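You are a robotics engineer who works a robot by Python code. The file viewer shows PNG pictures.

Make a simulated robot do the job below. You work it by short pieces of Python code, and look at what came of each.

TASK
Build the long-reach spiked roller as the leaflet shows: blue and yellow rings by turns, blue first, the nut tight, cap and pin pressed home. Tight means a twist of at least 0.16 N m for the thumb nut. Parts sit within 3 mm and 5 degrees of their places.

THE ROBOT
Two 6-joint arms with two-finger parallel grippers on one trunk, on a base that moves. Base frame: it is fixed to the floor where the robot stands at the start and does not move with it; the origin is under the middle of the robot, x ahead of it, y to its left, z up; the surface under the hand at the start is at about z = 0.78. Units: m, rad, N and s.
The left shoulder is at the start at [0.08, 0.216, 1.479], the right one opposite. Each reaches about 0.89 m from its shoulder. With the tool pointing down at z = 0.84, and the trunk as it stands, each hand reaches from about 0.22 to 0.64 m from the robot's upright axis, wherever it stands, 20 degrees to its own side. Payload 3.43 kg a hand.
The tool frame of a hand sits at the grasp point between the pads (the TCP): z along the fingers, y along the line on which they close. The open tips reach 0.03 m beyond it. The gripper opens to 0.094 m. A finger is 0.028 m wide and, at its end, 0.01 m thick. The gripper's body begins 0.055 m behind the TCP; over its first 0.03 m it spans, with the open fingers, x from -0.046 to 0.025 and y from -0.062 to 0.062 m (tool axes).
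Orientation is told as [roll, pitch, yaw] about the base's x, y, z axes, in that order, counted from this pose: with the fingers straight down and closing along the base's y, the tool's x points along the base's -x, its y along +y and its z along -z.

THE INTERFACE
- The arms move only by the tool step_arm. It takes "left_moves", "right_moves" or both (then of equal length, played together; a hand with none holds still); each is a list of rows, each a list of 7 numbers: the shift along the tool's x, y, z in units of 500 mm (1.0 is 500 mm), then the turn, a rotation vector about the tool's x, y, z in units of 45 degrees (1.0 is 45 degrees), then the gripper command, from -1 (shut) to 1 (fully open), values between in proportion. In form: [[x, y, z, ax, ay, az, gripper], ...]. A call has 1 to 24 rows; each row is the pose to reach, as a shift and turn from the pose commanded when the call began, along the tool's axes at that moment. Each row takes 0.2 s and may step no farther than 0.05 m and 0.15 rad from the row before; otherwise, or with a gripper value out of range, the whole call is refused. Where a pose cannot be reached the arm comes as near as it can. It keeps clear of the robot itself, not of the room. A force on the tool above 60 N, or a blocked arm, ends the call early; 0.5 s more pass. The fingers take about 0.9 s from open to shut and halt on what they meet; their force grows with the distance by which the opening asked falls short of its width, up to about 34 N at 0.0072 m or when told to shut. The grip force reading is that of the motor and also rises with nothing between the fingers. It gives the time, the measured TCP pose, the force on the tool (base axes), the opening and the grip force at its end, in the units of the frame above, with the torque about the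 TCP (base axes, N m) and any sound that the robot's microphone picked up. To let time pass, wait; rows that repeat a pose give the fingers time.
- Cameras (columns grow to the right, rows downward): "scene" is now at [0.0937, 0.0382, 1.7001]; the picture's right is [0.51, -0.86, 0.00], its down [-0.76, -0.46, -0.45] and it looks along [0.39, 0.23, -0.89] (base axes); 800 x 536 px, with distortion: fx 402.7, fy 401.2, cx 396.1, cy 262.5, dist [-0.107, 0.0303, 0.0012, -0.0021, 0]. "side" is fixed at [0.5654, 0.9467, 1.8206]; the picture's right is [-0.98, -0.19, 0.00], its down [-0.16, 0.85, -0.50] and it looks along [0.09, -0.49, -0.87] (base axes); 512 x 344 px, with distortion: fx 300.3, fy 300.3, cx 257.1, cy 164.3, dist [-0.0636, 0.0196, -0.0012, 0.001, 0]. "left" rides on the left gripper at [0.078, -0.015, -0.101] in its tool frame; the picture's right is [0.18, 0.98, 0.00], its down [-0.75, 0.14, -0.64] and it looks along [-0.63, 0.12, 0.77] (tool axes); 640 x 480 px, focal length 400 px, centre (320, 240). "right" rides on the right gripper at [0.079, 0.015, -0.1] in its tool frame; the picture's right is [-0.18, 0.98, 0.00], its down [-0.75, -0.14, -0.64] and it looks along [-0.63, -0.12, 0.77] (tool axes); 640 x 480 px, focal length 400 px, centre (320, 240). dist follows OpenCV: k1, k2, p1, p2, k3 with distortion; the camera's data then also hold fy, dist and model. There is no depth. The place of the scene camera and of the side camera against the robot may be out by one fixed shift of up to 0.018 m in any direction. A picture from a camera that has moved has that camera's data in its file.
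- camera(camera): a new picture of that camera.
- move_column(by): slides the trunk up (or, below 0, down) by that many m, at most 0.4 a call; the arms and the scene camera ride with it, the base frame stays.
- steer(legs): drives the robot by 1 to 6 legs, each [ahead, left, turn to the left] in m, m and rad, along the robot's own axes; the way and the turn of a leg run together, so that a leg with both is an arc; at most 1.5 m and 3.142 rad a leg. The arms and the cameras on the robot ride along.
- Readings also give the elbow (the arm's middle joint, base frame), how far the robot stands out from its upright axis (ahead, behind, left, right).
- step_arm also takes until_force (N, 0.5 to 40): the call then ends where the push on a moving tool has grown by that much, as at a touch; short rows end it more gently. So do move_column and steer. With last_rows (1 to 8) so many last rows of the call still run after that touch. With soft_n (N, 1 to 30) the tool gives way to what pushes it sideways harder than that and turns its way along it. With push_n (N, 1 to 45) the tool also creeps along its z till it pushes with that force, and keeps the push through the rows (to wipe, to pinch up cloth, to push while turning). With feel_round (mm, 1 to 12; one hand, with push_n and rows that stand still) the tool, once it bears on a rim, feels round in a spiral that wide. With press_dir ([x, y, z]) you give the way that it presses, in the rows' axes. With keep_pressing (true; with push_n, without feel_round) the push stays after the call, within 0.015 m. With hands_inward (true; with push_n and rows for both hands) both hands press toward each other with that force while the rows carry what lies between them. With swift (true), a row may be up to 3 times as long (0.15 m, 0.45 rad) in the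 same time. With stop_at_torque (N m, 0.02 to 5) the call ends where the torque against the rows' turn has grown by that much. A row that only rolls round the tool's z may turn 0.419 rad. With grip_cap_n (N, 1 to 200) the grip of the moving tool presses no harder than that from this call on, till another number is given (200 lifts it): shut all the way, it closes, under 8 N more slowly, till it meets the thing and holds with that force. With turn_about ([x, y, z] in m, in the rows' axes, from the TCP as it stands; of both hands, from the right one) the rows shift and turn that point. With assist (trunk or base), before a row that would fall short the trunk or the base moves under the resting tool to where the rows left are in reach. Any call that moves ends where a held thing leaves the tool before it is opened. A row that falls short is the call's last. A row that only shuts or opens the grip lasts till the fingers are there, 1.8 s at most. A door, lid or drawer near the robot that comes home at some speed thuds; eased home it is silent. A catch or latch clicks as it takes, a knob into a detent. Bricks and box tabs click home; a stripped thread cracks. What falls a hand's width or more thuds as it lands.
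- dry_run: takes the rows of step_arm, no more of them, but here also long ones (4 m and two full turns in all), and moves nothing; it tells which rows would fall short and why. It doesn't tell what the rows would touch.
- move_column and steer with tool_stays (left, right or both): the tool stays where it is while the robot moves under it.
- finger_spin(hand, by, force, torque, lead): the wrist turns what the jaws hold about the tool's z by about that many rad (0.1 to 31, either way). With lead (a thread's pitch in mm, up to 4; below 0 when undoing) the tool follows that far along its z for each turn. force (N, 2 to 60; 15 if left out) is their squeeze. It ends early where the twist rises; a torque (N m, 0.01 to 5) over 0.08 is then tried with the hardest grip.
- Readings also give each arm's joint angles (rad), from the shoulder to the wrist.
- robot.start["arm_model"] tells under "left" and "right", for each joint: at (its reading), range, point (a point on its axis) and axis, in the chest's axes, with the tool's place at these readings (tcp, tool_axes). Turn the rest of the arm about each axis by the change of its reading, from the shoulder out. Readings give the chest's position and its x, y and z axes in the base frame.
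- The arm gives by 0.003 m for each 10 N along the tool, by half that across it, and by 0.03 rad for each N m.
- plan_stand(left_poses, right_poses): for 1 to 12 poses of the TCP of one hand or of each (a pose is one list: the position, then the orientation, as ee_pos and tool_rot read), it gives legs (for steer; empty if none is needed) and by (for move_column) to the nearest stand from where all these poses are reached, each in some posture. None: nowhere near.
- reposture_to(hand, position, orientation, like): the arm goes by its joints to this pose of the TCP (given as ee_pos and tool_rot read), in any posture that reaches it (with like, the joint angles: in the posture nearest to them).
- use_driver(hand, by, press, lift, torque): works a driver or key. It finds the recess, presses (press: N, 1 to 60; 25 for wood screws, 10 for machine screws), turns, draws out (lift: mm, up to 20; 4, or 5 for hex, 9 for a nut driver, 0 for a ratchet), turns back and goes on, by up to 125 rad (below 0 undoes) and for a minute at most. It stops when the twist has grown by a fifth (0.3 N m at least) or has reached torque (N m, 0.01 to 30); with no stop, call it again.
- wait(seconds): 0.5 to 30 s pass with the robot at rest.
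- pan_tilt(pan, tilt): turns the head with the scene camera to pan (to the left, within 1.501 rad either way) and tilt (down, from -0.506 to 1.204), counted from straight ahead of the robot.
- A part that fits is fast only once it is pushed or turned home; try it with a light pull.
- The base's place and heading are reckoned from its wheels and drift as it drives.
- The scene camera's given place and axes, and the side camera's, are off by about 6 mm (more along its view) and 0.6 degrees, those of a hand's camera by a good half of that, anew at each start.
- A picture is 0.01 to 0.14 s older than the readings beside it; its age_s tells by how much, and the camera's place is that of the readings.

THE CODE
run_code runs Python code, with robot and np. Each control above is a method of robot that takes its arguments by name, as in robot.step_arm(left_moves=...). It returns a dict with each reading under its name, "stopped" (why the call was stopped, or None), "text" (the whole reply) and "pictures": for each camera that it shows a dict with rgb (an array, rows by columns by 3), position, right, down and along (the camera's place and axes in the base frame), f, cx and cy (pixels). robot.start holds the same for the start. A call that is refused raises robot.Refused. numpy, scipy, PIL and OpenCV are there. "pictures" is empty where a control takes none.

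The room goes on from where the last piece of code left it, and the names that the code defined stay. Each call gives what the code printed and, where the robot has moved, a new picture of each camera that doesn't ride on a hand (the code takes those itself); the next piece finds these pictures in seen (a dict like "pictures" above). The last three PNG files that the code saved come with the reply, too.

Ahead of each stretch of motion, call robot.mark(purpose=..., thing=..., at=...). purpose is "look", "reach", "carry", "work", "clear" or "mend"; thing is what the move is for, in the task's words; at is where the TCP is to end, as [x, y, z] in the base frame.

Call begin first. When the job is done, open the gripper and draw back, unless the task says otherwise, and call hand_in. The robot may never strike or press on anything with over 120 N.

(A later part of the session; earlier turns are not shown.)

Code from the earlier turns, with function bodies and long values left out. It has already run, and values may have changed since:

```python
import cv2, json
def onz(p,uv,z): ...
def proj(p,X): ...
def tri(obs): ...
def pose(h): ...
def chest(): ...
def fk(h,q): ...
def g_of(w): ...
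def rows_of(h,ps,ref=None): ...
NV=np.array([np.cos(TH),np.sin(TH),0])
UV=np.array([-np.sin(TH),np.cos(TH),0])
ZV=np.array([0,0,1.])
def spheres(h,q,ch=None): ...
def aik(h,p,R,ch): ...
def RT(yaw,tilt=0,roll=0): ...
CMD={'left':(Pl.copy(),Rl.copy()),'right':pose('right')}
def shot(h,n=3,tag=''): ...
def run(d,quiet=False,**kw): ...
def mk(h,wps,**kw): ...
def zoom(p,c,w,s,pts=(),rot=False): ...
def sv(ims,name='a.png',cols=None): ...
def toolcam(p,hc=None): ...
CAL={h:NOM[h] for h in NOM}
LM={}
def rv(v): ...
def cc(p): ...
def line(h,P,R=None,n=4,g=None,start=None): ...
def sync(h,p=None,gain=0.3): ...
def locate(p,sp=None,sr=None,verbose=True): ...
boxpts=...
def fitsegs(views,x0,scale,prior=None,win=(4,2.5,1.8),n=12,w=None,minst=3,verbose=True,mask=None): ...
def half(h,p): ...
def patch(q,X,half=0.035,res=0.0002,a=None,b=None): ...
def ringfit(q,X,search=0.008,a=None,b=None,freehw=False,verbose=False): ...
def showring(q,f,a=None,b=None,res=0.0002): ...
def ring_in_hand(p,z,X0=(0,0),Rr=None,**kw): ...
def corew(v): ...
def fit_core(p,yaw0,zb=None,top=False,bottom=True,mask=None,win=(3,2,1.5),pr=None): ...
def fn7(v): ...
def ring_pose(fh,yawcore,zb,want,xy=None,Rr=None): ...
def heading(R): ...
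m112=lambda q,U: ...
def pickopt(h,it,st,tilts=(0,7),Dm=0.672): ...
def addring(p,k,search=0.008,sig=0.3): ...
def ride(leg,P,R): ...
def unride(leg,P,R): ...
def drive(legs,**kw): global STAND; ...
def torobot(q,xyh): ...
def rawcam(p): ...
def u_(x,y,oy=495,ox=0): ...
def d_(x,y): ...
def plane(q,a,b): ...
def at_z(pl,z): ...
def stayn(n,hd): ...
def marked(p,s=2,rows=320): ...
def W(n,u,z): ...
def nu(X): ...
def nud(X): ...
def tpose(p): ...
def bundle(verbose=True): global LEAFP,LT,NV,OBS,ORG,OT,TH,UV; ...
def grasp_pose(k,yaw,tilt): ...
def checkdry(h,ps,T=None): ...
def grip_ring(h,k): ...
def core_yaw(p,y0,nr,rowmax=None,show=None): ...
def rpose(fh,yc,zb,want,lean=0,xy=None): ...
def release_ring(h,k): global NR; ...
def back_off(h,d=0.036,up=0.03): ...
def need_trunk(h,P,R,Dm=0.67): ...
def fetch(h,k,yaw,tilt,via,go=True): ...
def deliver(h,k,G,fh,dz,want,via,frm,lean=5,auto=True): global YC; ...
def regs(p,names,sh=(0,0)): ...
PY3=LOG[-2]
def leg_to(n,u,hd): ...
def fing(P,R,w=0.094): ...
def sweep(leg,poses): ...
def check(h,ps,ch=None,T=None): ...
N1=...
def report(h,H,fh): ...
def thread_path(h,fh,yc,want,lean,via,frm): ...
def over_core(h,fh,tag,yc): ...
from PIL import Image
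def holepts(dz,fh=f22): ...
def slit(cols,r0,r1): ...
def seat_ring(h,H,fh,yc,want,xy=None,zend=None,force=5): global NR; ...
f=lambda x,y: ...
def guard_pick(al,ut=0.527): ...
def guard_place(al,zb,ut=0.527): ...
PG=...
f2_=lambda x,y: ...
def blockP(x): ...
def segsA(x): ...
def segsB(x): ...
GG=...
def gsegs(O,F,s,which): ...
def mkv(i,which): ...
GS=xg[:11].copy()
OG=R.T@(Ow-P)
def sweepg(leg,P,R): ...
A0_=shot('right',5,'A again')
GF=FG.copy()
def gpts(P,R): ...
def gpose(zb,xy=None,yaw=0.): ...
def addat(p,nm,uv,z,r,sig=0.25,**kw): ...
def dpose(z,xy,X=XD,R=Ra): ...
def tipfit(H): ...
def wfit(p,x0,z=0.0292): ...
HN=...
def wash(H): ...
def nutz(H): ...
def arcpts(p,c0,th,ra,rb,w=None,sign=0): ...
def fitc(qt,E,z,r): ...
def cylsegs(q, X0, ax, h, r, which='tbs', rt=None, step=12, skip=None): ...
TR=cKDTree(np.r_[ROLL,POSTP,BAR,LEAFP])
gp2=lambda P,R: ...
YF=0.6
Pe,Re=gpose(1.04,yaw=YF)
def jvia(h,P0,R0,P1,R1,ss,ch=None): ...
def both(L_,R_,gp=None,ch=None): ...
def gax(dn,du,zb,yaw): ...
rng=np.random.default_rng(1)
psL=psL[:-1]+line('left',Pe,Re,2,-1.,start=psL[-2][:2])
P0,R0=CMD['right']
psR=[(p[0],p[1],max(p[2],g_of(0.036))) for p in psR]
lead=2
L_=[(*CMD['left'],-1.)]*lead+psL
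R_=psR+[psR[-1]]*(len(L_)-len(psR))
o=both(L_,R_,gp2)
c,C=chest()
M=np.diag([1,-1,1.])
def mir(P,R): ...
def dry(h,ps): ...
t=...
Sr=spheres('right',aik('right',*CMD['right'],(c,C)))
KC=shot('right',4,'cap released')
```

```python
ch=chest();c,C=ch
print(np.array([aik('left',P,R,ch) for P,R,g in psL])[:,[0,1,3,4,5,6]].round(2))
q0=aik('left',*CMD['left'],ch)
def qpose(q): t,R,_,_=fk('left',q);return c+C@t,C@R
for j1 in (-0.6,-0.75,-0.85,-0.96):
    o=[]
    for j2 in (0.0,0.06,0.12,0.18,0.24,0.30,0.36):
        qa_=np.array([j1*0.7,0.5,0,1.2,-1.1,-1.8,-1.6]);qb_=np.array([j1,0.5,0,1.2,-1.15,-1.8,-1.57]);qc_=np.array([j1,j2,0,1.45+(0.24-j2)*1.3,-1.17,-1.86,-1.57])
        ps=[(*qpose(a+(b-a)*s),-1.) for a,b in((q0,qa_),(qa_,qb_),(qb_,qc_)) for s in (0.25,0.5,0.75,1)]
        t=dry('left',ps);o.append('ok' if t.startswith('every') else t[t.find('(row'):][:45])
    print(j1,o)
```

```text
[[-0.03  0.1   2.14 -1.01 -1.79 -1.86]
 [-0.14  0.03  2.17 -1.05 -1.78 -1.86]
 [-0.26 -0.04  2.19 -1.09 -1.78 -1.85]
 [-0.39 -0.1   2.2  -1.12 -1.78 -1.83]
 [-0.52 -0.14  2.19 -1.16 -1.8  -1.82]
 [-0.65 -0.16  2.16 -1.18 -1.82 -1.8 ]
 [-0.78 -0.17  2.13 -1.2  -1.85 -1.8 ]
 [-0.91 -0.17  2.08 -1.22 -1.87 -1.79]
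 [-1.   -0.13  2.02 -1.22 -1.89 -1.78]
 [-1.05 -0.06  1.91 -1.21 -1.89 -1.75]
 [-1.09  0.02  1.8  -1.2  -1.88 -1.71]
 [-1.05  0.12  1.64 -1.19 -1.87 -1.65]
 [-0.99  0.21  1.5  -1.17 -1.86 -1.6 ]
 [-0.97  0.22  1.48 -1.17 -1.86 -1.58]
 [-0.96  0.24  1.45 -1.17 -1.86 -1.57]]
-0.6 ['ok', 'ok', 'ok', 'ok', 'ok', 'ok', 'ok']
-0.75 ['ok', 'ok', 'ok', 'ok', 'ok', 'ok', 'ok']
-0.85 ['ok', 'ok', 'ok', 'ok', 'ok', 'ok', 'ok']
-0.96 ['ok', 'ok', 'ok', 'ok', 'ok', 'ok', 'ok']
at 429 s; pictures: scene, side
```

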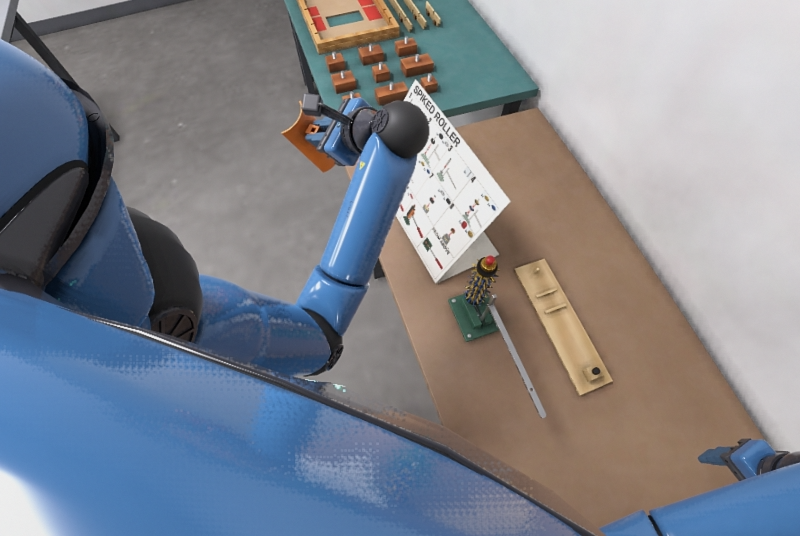

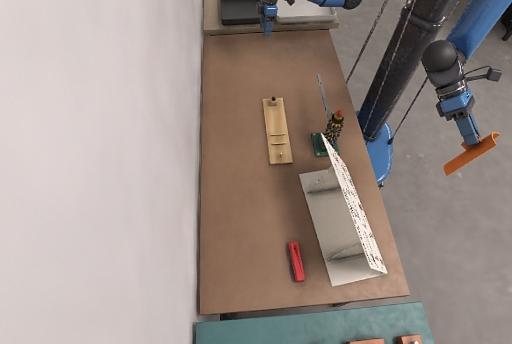

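```python
for j1 in (-1.0,-1.03,-1.06,-1.1):
    o=[]
    for j2 in (-0.1,0.0,0.1,0.2,0.3):
        qa_=np.array([j1*0.7,0.5,0,1.2,-1.1,-1.8,-1.6]);qb_=np.array([j1*0.9,j2,0,1.45+(0.24-j2)*1.3,-1.15,-1.8,-1.57]);qc_=np.array([j1,j2,0,1.45+(0.24-j2)*1.3,-1.17,-1.86,-1.57])
        ps=[(*qpose(a+(b-a)*s),-1.) for a,b in((q0,qa_),(qa_,qb_),(qb_,qc_)) for s in (0.25,0.5,0.75,1)]
        t=dry('left',ps);o.append('ok' if t.startswith('every') else t[t.find('(row'):][:35])
    print(j1,o)
res=[]
for it in range(700):
    A=(rng.uniform(-0.14,-0.07),rng.uniform(0.0,0.12),rng.uniform(1.08,1.15),rng.uniform(-12,12))
    B=(rng.uniform(-0.06,-0.03),rng.uniform(-0.02,0.0),rng.uniform(1.08,1.12),rng.uniform(-8,8))
    Cc=(rng.uniform(-0.008,0),rng.uniform(-0.012,-0.003),rng.uniform(1.06,1.10),rng.uniform(-2,3))
    w=[(*gax(*A),None),(*gax(*B),None),(*gax(*Cc),None),(Pe,Re,None)]
    ps=mk('left',w,blend=0.012,n=30)
    qs=[aik('left',P,R,ch) for P,R,g in ps]
    if any(q is None for q in qs): continue
    j6=min(q[5] for q in qs);j1=min(q[0] for q in qs)
    if j6<-1.985 or j1<-1.0: continue
    d=np.array([TR.query(gp2(P,R)[::3])[0].min() for P,R,g in ps]);far=np.array([np.linalg.norm((P-Pe)[:2]) for P,R,g in ps])
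    res.append((np.min((d-np.clip(0.005+far*0.2,0,0.03))[far>0.01]),j6,j1,len(mk('left',w)),A,B,Cc))
res.sort(key=lambda x:-x[0])
for x in res[:8]: print(np.round(x[:4],4),np.round(x[4],3),np.round(x[5],3),np.round(x[6],3))
```

```text
-1.0 ['ok', 'ok', '(row 12: the arm would meet the rob', '(row 12: the arm would meet the rob', '(row 12: the arm would meet the rob']
-1.03 ['ok', 'ok', '(row 11: the arm would meet the rob', '(row 11: the arm would meet the rob', '(row 11: the arm would meet the rob']
-1.06 ['(row 12: the arm would meet the rob', '(row 12: the arm would meet the rob', '(row 10: the arm would meet the rob', '(row 10: the arm would meet the rob', '(row 10: the arm would meet the rob']
-1.1 ['(row 11: the arm would meet the rob', '(row 11: the arm would meet the rob', '(row 9: the arm would meet the robo', '(row 9: the arm would meet the robo', '(row 9: the arm would meet the robo']
[ 0.0087 -1.9667 -0.9993 16.    ] [ -0.13    0.119   1.138 -11.355] [-0.034 -0.01   1.12  -1.099] [-0.008 -0.005  1.08  -1.462]
[ 0.0086 -1.9667 -0.9893 14.    ] [-0.13   0.052  1.114  0.55 ] [-0.04  -0.003  1.119 -0.838] [-0.004 -0.01   1.088  0.569]
[ 0.0084 -1.962  -0.982  13.    ] [-0.135  0.102  1.14  11.63 ] [-0.034 -0.001  1.119 -1.639] [-0.007 -0.007  1.091  2.791]
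[ 0.0071 -1.9671 -0.9962 13.    ] [-0.073  0.025  1.117 -7.046] [-0.047 -0.005  1.114 -0.909] [-0.003 -0.007  1.098 -0.559]
[ 0.0061 -1.9635 -0.9971 13.    ] [-0.103  0.051  1.13   5.004] [-0.037 -0.002  1.117 -7.609] [-0.001 -0.004  1.074  1.444]
[ 0.0052 -1.9697 -0.985  13.    ] [-0.13   0.073  1.119  9.305] [-0.035 -0.001  1.115 -1.933] [-0.003 -0.012  1.092  1.244]
[ 0.0049 -1.963  -0.9978 13.    ] [-0.108  0.041  1.113  2.917] [-0.035 -0.008  1.11  -1.595] [-0.003 -0.004  1.079 -1.194]
[ 0.0045 -1.9273 -0.9986 14.    ] [-0.117  0.04   1.12  -8.711] [-0.037 -0.005  1.107 -3.101] [-0.001 -0.009  1.073 -1.135]
at 429 s; pictures: scene, side
```

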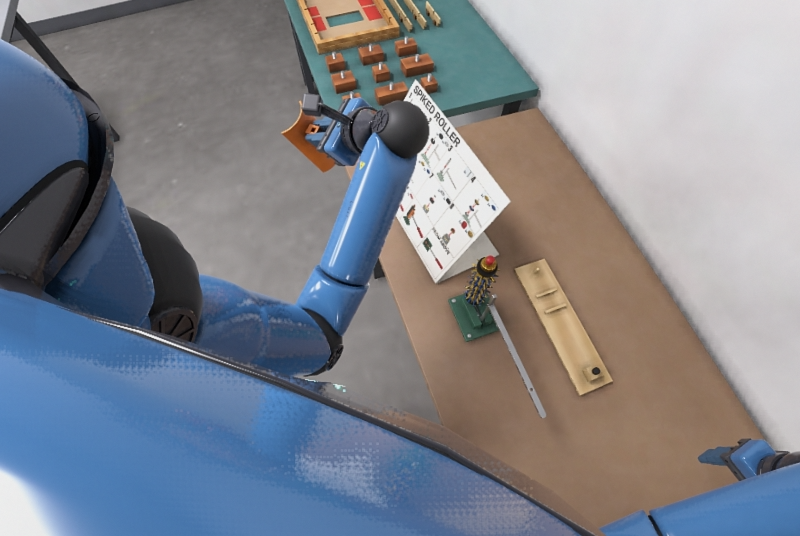

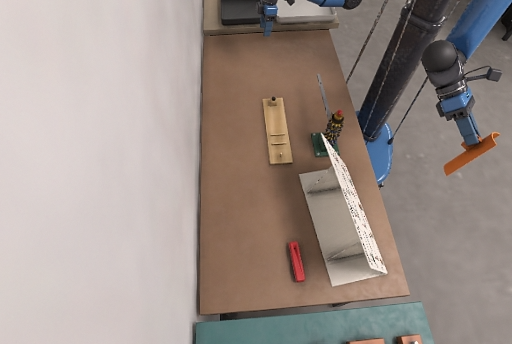

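```python
Pe,Re=gpose(1.066,yaw=YF)
psL=mk('left',[(*gax(-0.135,0.10,1.14,10),None),(*gax(-0.034,0.002,1.119,0),None),(*gax(-0.004,-0.001,1.095,1.5),None),(Pe,Re,None)],blend=0.012)
print(both(psL,[(*CMD['right'],0)]*len(psL),gp2));print(np.array([aik('left',P,R,ch)[0] for P,R,g in psL]).round(3))
t=dry('left',psL+line('left',*gpose(0.9122,yaw=YF),5,-1.,start=psL[-1][:2]));print(t)
if t.startswith('every'):
    robot.mark(purpose='carry',thing='guard',at=gpose(0.9122,yaw=YF)[0].tolist())
    r=run({'left':psL});G1=shot('left',5,'guard high');q=cc(G1);P,R=tpose(G1);print(nu(P+R@OG),nud(R@GF[:,1]),nud(R@GF[:,0]))
    im=cv2.resize(G1['rgb'],None,fx=2,fy=2,interpolation=cv2.INTER_CUBIC)
    for k in('post','bh','tip','sA','sB','sC','sD'):
        uv=proj(q,LM[k]);print(k,uv.round(1));cv2.circle(im,tuple(int(x*2+.5) for x in np.clip(uv,-999,999)),2,(0,255,0),-1)
    sv([im])
```

```text
[[ 0.306  0.253  0.267 -1.806 -1.847  1.     1.   ]
 [ 0.304  0.238  0.243 -1.815 -1.847  1.     1.   ]
 [ 0.303  0.223  0.22  -1.831 -1.847  1.     1.   ]
 [ 0.299  0.208  0.198 -1.853 -1.847  1.     1.   ]
 [ 0.274  0.187  0.176 -1.88  -1.847  1.     1.   ]
 [ 0.245  0.155  0.16  -1.907 -1.847  1.     1.   ]
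 [ 0.215  0.121  0.153 -1.933 -1.847  1.     1.   ]
 [ 0.188  0.083  0.152 -1.952 -1.847  1.     1.   ]
 [ 0.164  0.047  0.159 -1.963 -1.847  1.     1.   ]
 [ 0.141  0.023  0.172 -1.965 -1.847  1.     1.   ]
 [ 0.137  0.017  0.171 -1.949 -1.847  1.     1.   ]
 [ 0.138  0.02   0.156 -1.916 -1.847  1.     1.   ]
 [ 0.139  0.013  0.148 -1.891 -1.847  1.     1.   ]]
[-0.04  -0.155 -0.274 -0.396 -0.516 -0.631 -0.736 -0.818 -0.889 -0.952 -0.964 -0.957 -0.956]
every row is in reach
t 431.8 stopped: None
  left [0.4254, 0.1788, 1.1021] [ -0.3  66.  -72.8] F [0.4, -0.3, -0.8] T [-0.01, -0.03, -0.01] open 0.0174 ff 27.9
  >> ["left joints allow a turn about the tool's z of: [1.222, -4.538]", 'stops so far: 1']
[0.4693 0.0708 1.0663] [-0.0001 -0.0011  1.    ] [0.9999 0.0102 0.0001]
post [281.8 296.8]
bh [235.5 648.8]
tip [302.  178.9]
sA [310.1 283.6]
sB [242.4 274.7]
sC [302.1 370.7]
sD [227.4 363.5]
at 432 s; pictures: scene, side, a.png
```

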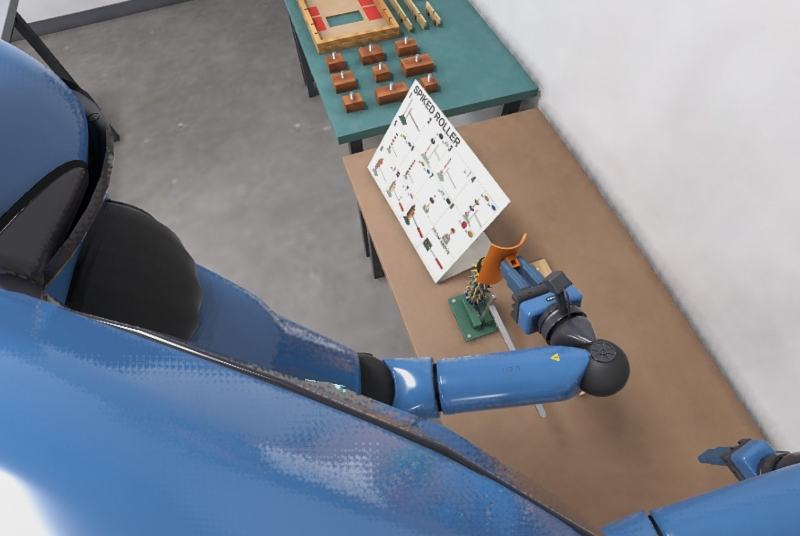

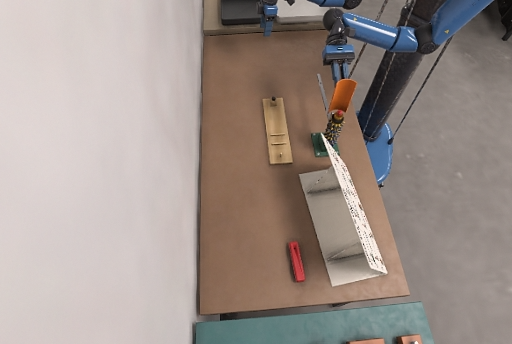

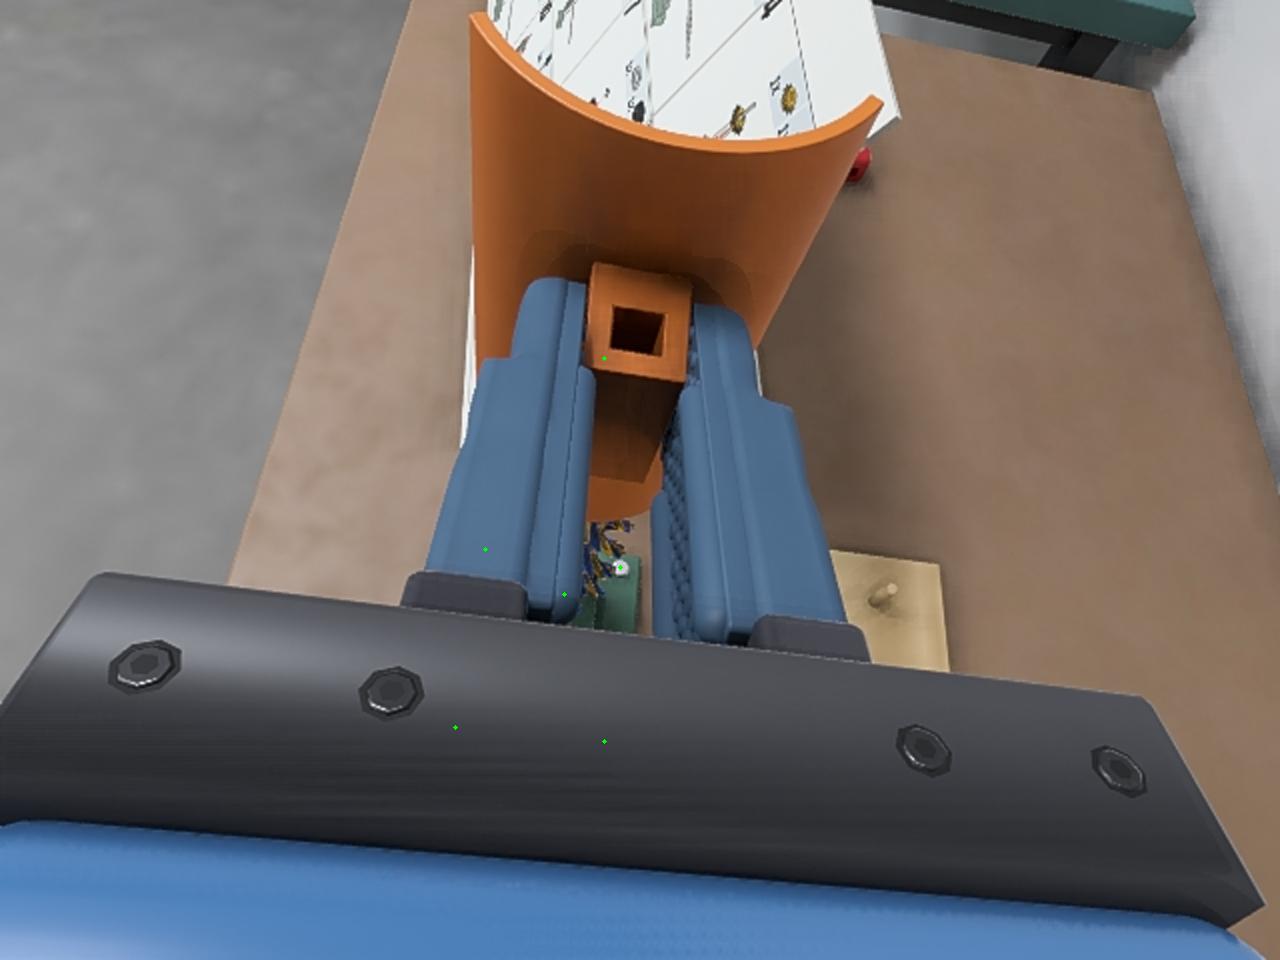

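```python
def gfit(p):
    qt=toolcam(p,CAL['left'])
    fn=lambda x:gsegs(OG+x[:3],rv(np.radians(x[3:]))@GF,GS,['face','arc','edge','edge2'])
    return fitsegs([(qt,fn)],np.zeros(6),[1e-3]*3+[1]*3,prior=[1e-3]*3+[1]*3,win=(2.5,1.8),n=6)[0]
gfit(GG);gfit(G1)
addat(G1,'sA',(310.3,283.6),0.791,0.0046,0.3,dr=0.002,w=(1,0,0),sign=-1);locate(G1)
sync('left',G1,gain=0.5)
ps=[(*gpose(z,yaw=YF),-1.) for z in (1.052,1.034,1.014,0.995,0.981,0.976)]
r=run({'left':ps});G2=shot('left',5,'guard over post');q=cc(G2);P,R=tpose(G2);print(nu(P+R@OG),nud(R@GF[:,1]),nud(R@GF[:,0]))
def postpts(hw=0.004,z=None,c=None): return boxpts(LM['post'] if c is None else c,YF,hw,0.9122,LM['post'][2]-0.0008 if z is None else z)
pp=postpts();pts=[proj(q,x) for x in pp]+[proj(q,LM['sA'])]
sv([zoom(G2,(310,265),55,9,pts)])
```

```text
fit [0.0001 0.     0.0001 0.0644 0.1142 0.0438] sd [0.0002 0.0001 0.0002 0.1725 0.3478 0.0759] med res px 0.1 n 138
fit [-0.0001 -0.      0.0009 -0.2433  0.3166 -0.1668] sd [0.0002 0.0001 0.0002 0.1868 0.3807 0.08  ] med res px 0.09 n 138
  guard high sA [309.7 283.3] 4.55 0.06
locate guard high [ 0.1 -0.  -0.  -0.1 -0.2 -0.1] res [0.5 0.4]
t 433.4 stopped: None
  left [0.4265, 0.1792, 1.0125] [ -0.3  66.  -72.9] F [0.2, -0.3, -0.3] T [-0.03, 0.01, 0.02] open 0.0174 ff 27.5
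  >> ["left joints allow a turn about the tool's z of: [1.571, -4.363]", 'stops so far: 1']
[0.4704 0.0717 0.9758] [ 0.0004 -0.0009  1.    ] [ 0.9999  0.0102 -0.0004]
at 433 s; pictures: scene, side, a.png
```

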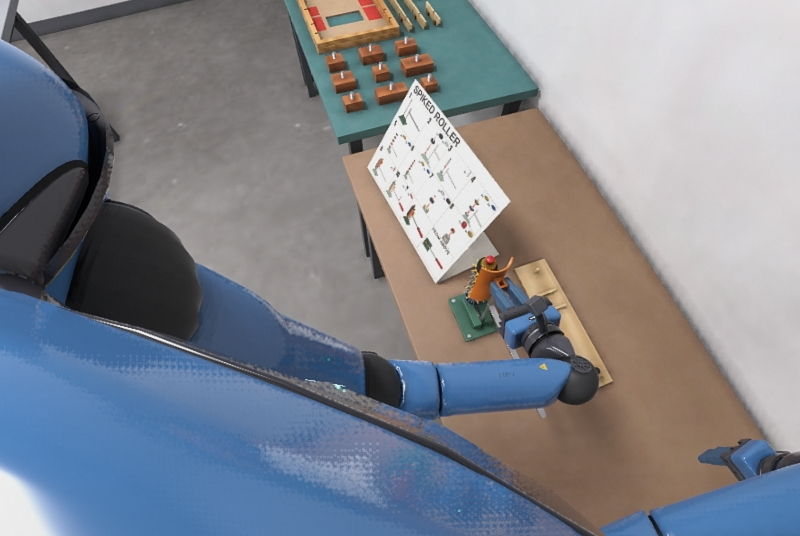

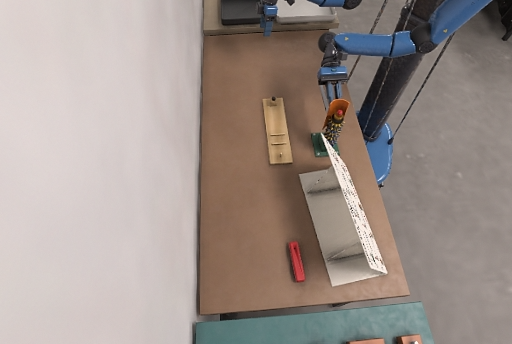

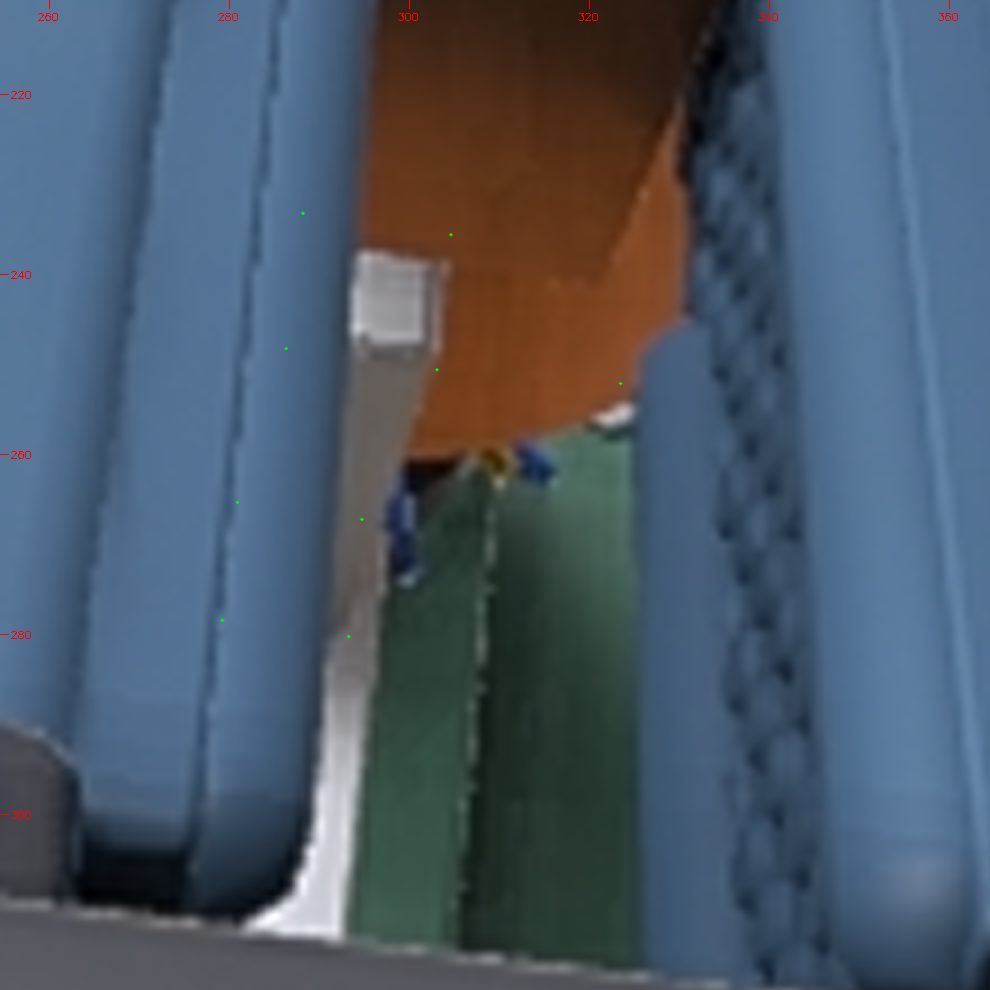

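```python
def gfit2(p):
    qt=toolcam(p,CAL['left']);fn=lambda x:gsegs(OG+GF@np.array([x[0],0,x[1]]),GF,GS,['face'])
    return fitsegs([(qt,fn)],np.zeros(2),[1e-3]*2,prior=[2e-3]*2,win=(2.5,1.8),n=10,verbose=False)[0]*1e3
print(gfit2(GG),gfit2(G1),gfit2(G2))
sync('left',G2,gain=0.5)
xyG=LM['post']-0.0001*NV
zs=[0.966,0.959,0.956,0.954,0.952,0.949,0.945,0.94,0.935,0.93,0.925,0.92,0.916,0.9135,0.9115,0.9095,0.9075]
r=run({'left':[(*gpose(z,xyG,YF),-1.) for z in zs]},until_force=5)
G3=shot('left',5,'guard down');q=cc(G3);P,R=tpose(G3);print(nu(P+R@OG),nud(R@GF[:,1]),gfit2(G3))
Image.fromarray(G3['rgb']).resize((1280,960),Image.LANCZOS).save('a.png')
```

```text
[ 0.0543 -0.0672] [-0.2667 -0.2008] [-0.2569 -0.2067]
t 437.6 stopped: stopped in row 17 (left hand): the force on the tool changed by as much as was asked; the commanded pose now lies on the row's line, as far along as the tool got
  left [0.4271, 0.1794, 0.949] [  0.1  66.2 -72.7] F [0.1, 0.7, 1.5] T [0.02, -0.05, -0.05] open 0.0174 ff 28.0
  >> ["left joints allow a turn about the tool's z of: [1.745, -4.014]", 'stops so far: 1', "stopped in row 17 (left hand): the force on the tool changed by as much as was asked; the commanded pose now lies on the row's line, as far along as the tool got"]
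[0.4699 0.0722 0.9126] [-0.002  -0.0051  1.    ] [ 0.1002 -0.2351]
at 438 s; pictures: scene, side, a.png
```

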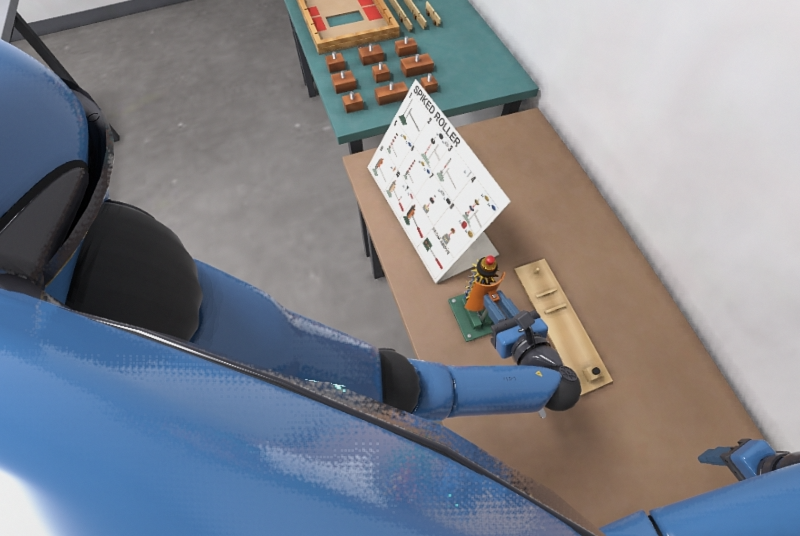

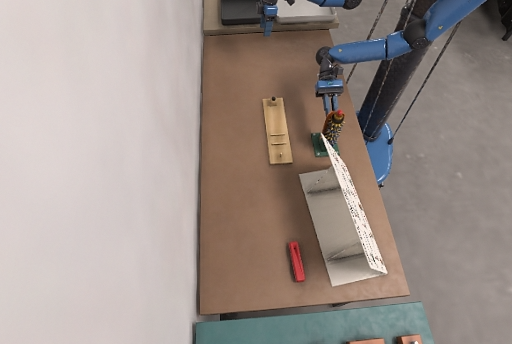

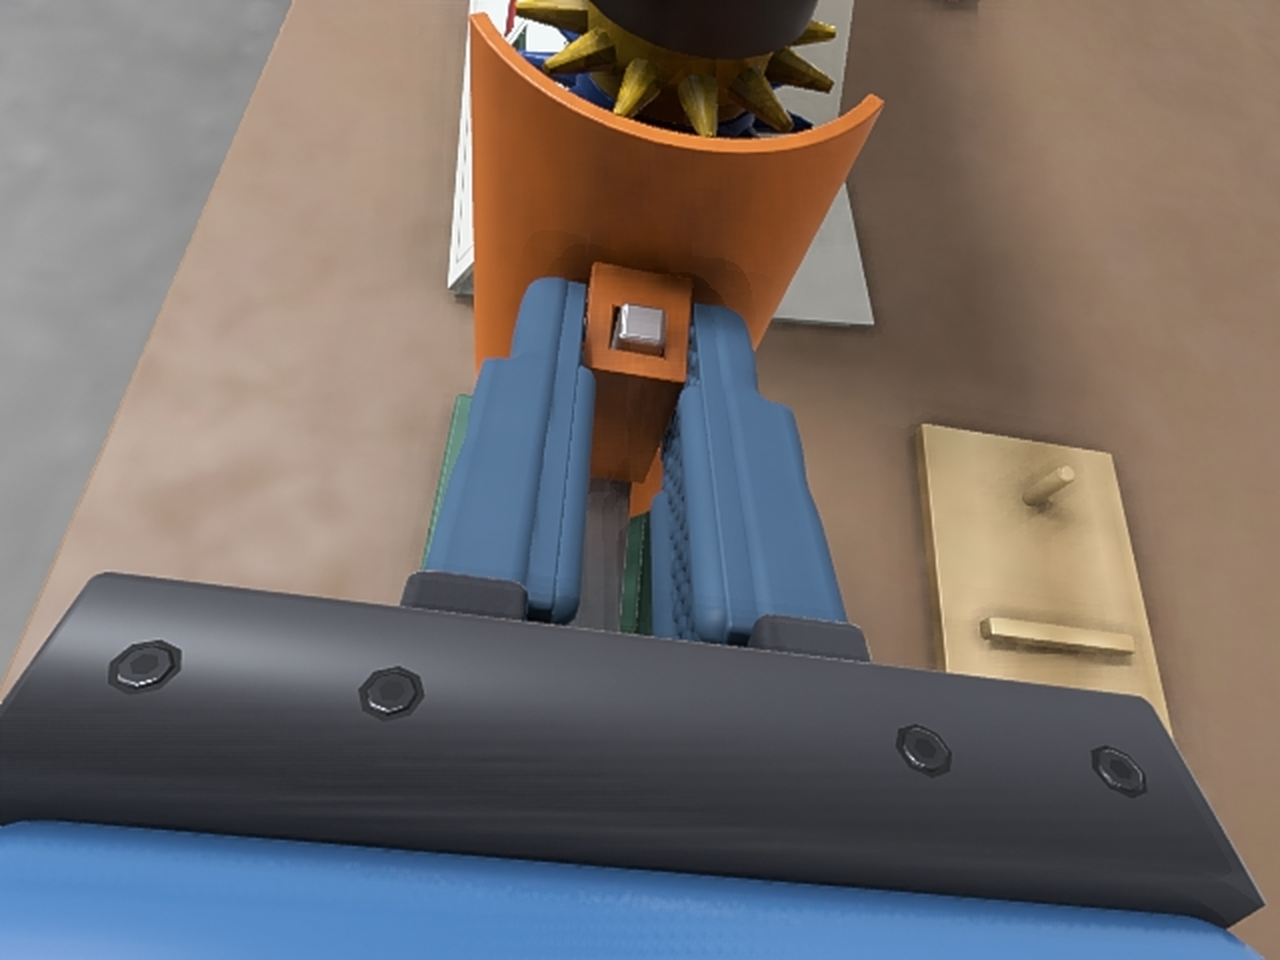

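```python
robot.mark(purpose='work',thing='guard',at=CMD['left'][0].tolist())
P0,R0=CMD['left'];z0=pose('left')[0][2]
r=run({'left':[(P0-ZV*d,R0,-1.) for d in (0.002,0.004,0.006,0.008)]},until_force=12)
G4=shot('left',5,'guard pressed');P,R=tpose(G4);print(nu(P+R@OG),nud(R@GF[:,1]),gfit2(G4),(pose('left')[0][2]-z0)*1e3)
sv([zoom(G3,(318,190),70,6),zoom(G4,(318,190),70,6)])
```

```text
t 438.9 stopped: stopped in row 4 (left hand): the force on the tool changed by as much as was asked; the commanded pose now lies on the row's line, as far along as the tool got
  left [0.4276, 0.1794, 0.9489] [ -0.3  66.5 -72.9] F [0.2, 0.4, 0.6] T [0.0, 0.0, 0.02] open 0.0174 ff 27.4
  >> ["left joints allow a turn about the tool's z of: [1.745, -4.014]", 'stops so far: 1', "stopped in row 4 (left hand): the force on the tool changed by as much as was asked; the commanded pose now lies on the row's line, as far along as the tool got"]
[0.4701 0.0718 0.9128] [ 0.0005 -0.0084  1.    ] [-0.0648 -0.2378] -0.09999999999998899
at 439 s; pictures: scene, side, a.png
```

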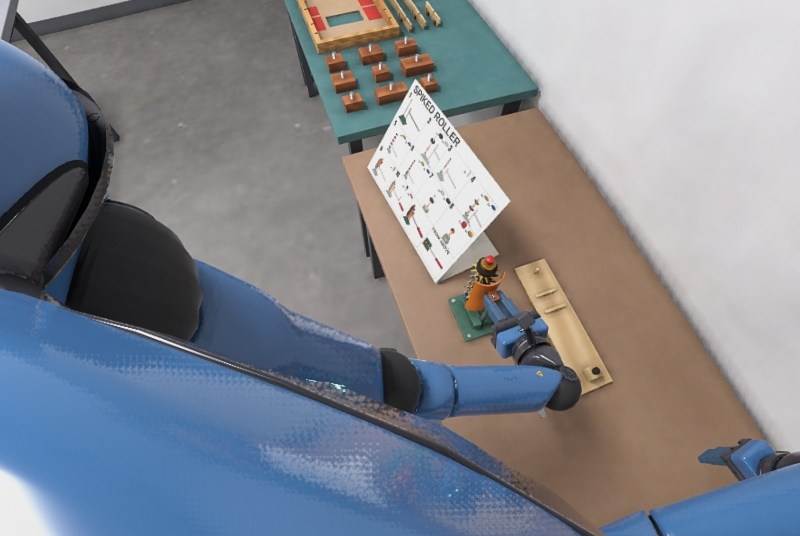

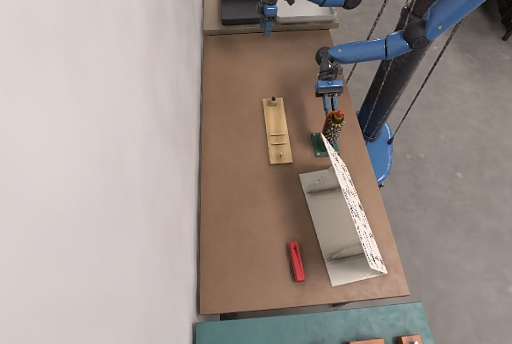

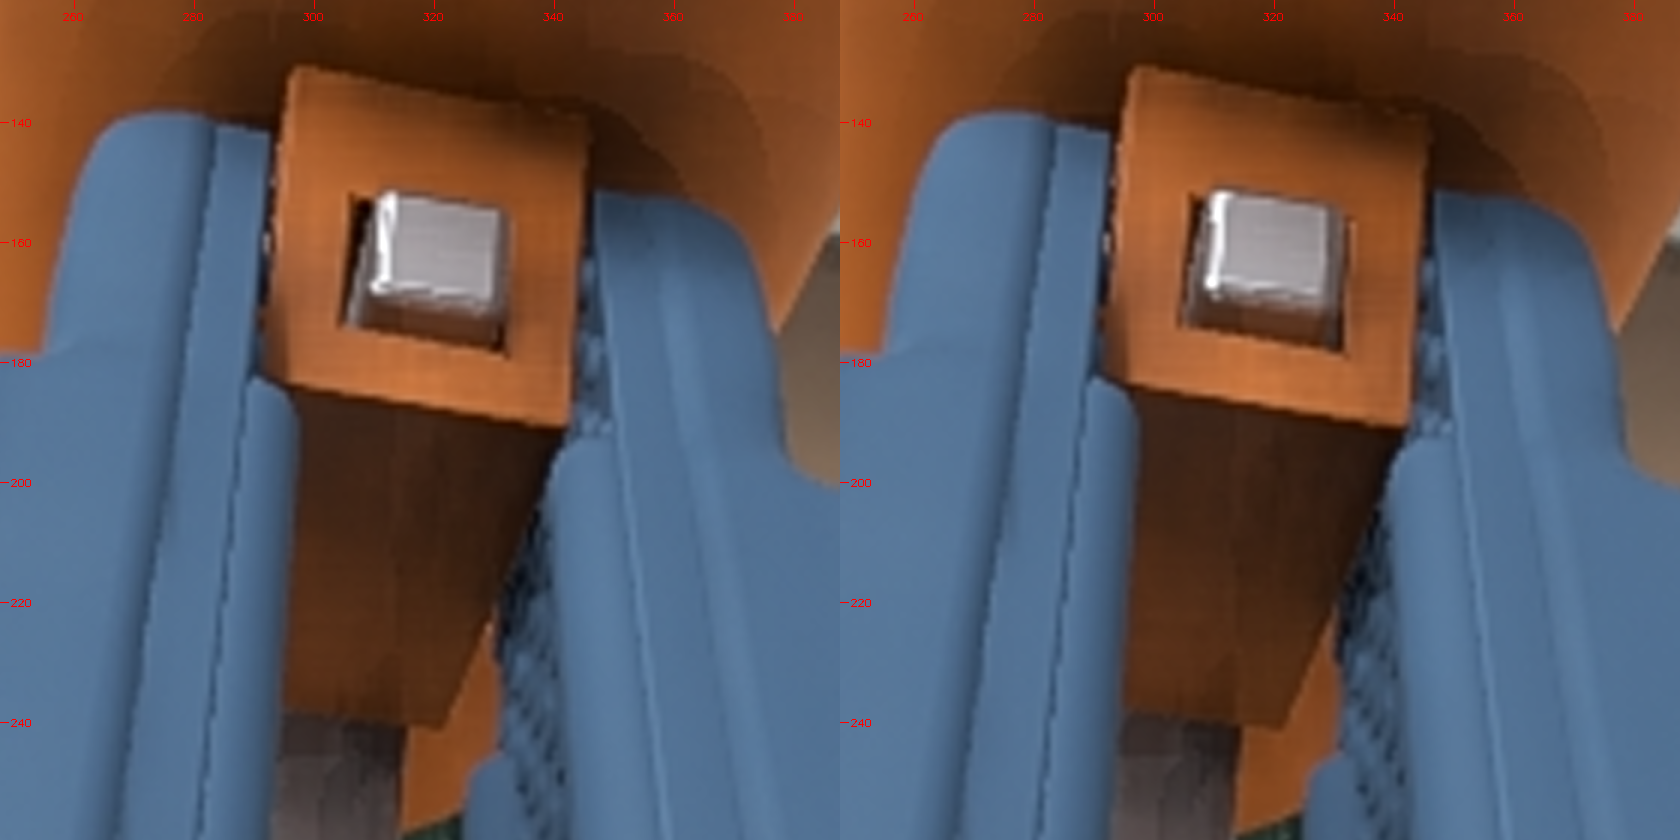

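```python
bundle(['tip','bh','post'])
qa,qb,qc=cc(PY3),cc(PG),cc(GG)
print('hole',[ (nu(X),np.round(e,4)) for X,e in [tri([(qa,f(1476,87)),(qb,f2_(255,179)),(qc,f2_(121,288))])]])
sv([zoom(PG,(120,70),75,6),zoom(GG,(70,115),75,6),zoom(PY3,(590,60),62,7)],'a.png',2)
# bar
def barsegs(x,which='all'):
    n0,yaw,zt,hw,ue,ch_,th=x[:7];Q=rv(ZV*np.radians(yaw));o=W(n0,-0.12,0);p=lambda a,u,z:o+Q@(a*NV+(u+0.12)*UV)+z*ZV
    S=[(p(-hw,ue+ch_,zt),p(-hw,-0.09,zt)),(p(hw,ue+ch_,zt),p(hw,-0.09,zt)),(p(-hw,-0.09,zt),p(-hw,-0.02,zt)),(p(hw,-0.09,zt),p(hw,-0.02,zt)),
       (p(-hw+ch_,ue,zt),p(hw-ch_,ue,zt)),(p(-hw,ue+ch_,zt),p(-hw+ch_,ue,zt)),(p(hw,ue+ch_,zt),p(hw-ch_,ue,zt))]
    if which=='A': S+=[(p(-hw+ch_,ue,zt-th),p(hw-ch_,ue,zt-th)),(p(-hw,ue+ch_,zt-th),p(-hw+ch_,ue,zt-th))]
    if which=='H': S=[(p(-hw,-0.06,zt),p(-hw,0.05,zt)),(p(hw,-0.06,zt),p(hw,0.05,zt)),(p(hw,-0.06,zt-th),p(hw,0.05,zt-th))]
    return S
print([nu(onz(cc(A0_),np.array(uv),0.9124)) for uv in((392.7,44.4),(385.5,55.3),(404.3,43.6),(387,64.5))])
x0=np.array([0.4719,0.6,0.9124,0.007,-0.1655,0.0035,0.005])
addat(HN,'post',(417.2,88.5),0.9547,0.003,0.5,dr=0.001) if False else None
xb,Es=fitsegs([(cc(A0_),lambda x:barsegs(x,'A')),(cc(N1),barsegs)],x0,[1e-3,1,1e-3,1e-3,1e-3,1e-3,1e-3],prior=[2e-3,2,5e-4,1e-3,3e-3,1e-3,1e-3],win=(3,2,1.5))
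sv([zoom(A0_,(430,80),60,7,Es[0]),zoom(N1,(110,175),60,7,Es[1])],'b.png')
```

```text
left d mm,mrad [ 1.2  1.9 -0.1 -1.6  1.  -4.1] sd [0.3 0.2 0.3 0.8 0.9 1. ]
right d mm,mrad [-3.8 -0.1 -3.2 -4.  -9.1 -2.4] sd [0.2 0.1 0.3 0.6 0.7 0.8]
drift [-21.1  10.   36.7 -15.6   7.4  24.1 -15.6   6.6  23.1 -13.    4.8  15.7  -8.2   4.4  19.5] rms pts 0.33 fing 1.06 pose 0.51 lines [ 0.8 -0.2  0.3] tool [[-0.1, -0.4], [0.2, 0.5]]
{'tip': [0.4691, 0.1237, 1.0207], 'post': [0.4696, 0.0719, 0.9545], 'bh': [0.472, -0.1205, 0.912]}
hole [(array([0.6521, 0.5171, 0.8059]), array([0.0001, 0.0004, 0.0004]))]
[array([ 0.4697, -0.1766,  0.9124]), array([ 0.4755, -0.1762,  0.9124]), array([ 0.4664, -0.1722,  0.9124]), array([ 0.4785, -0.1727,  0.9124])]
fit [ 0.4716  0.6852  0.9135  0.0059 -0.169   0.0032  0.003 ] sd [0.0001 0.0687 0.0002 0.0001 0.0021 0.0021 0.0006] med res px 0.24 n 137
at 439 s; pictures: a.png, b.png
```

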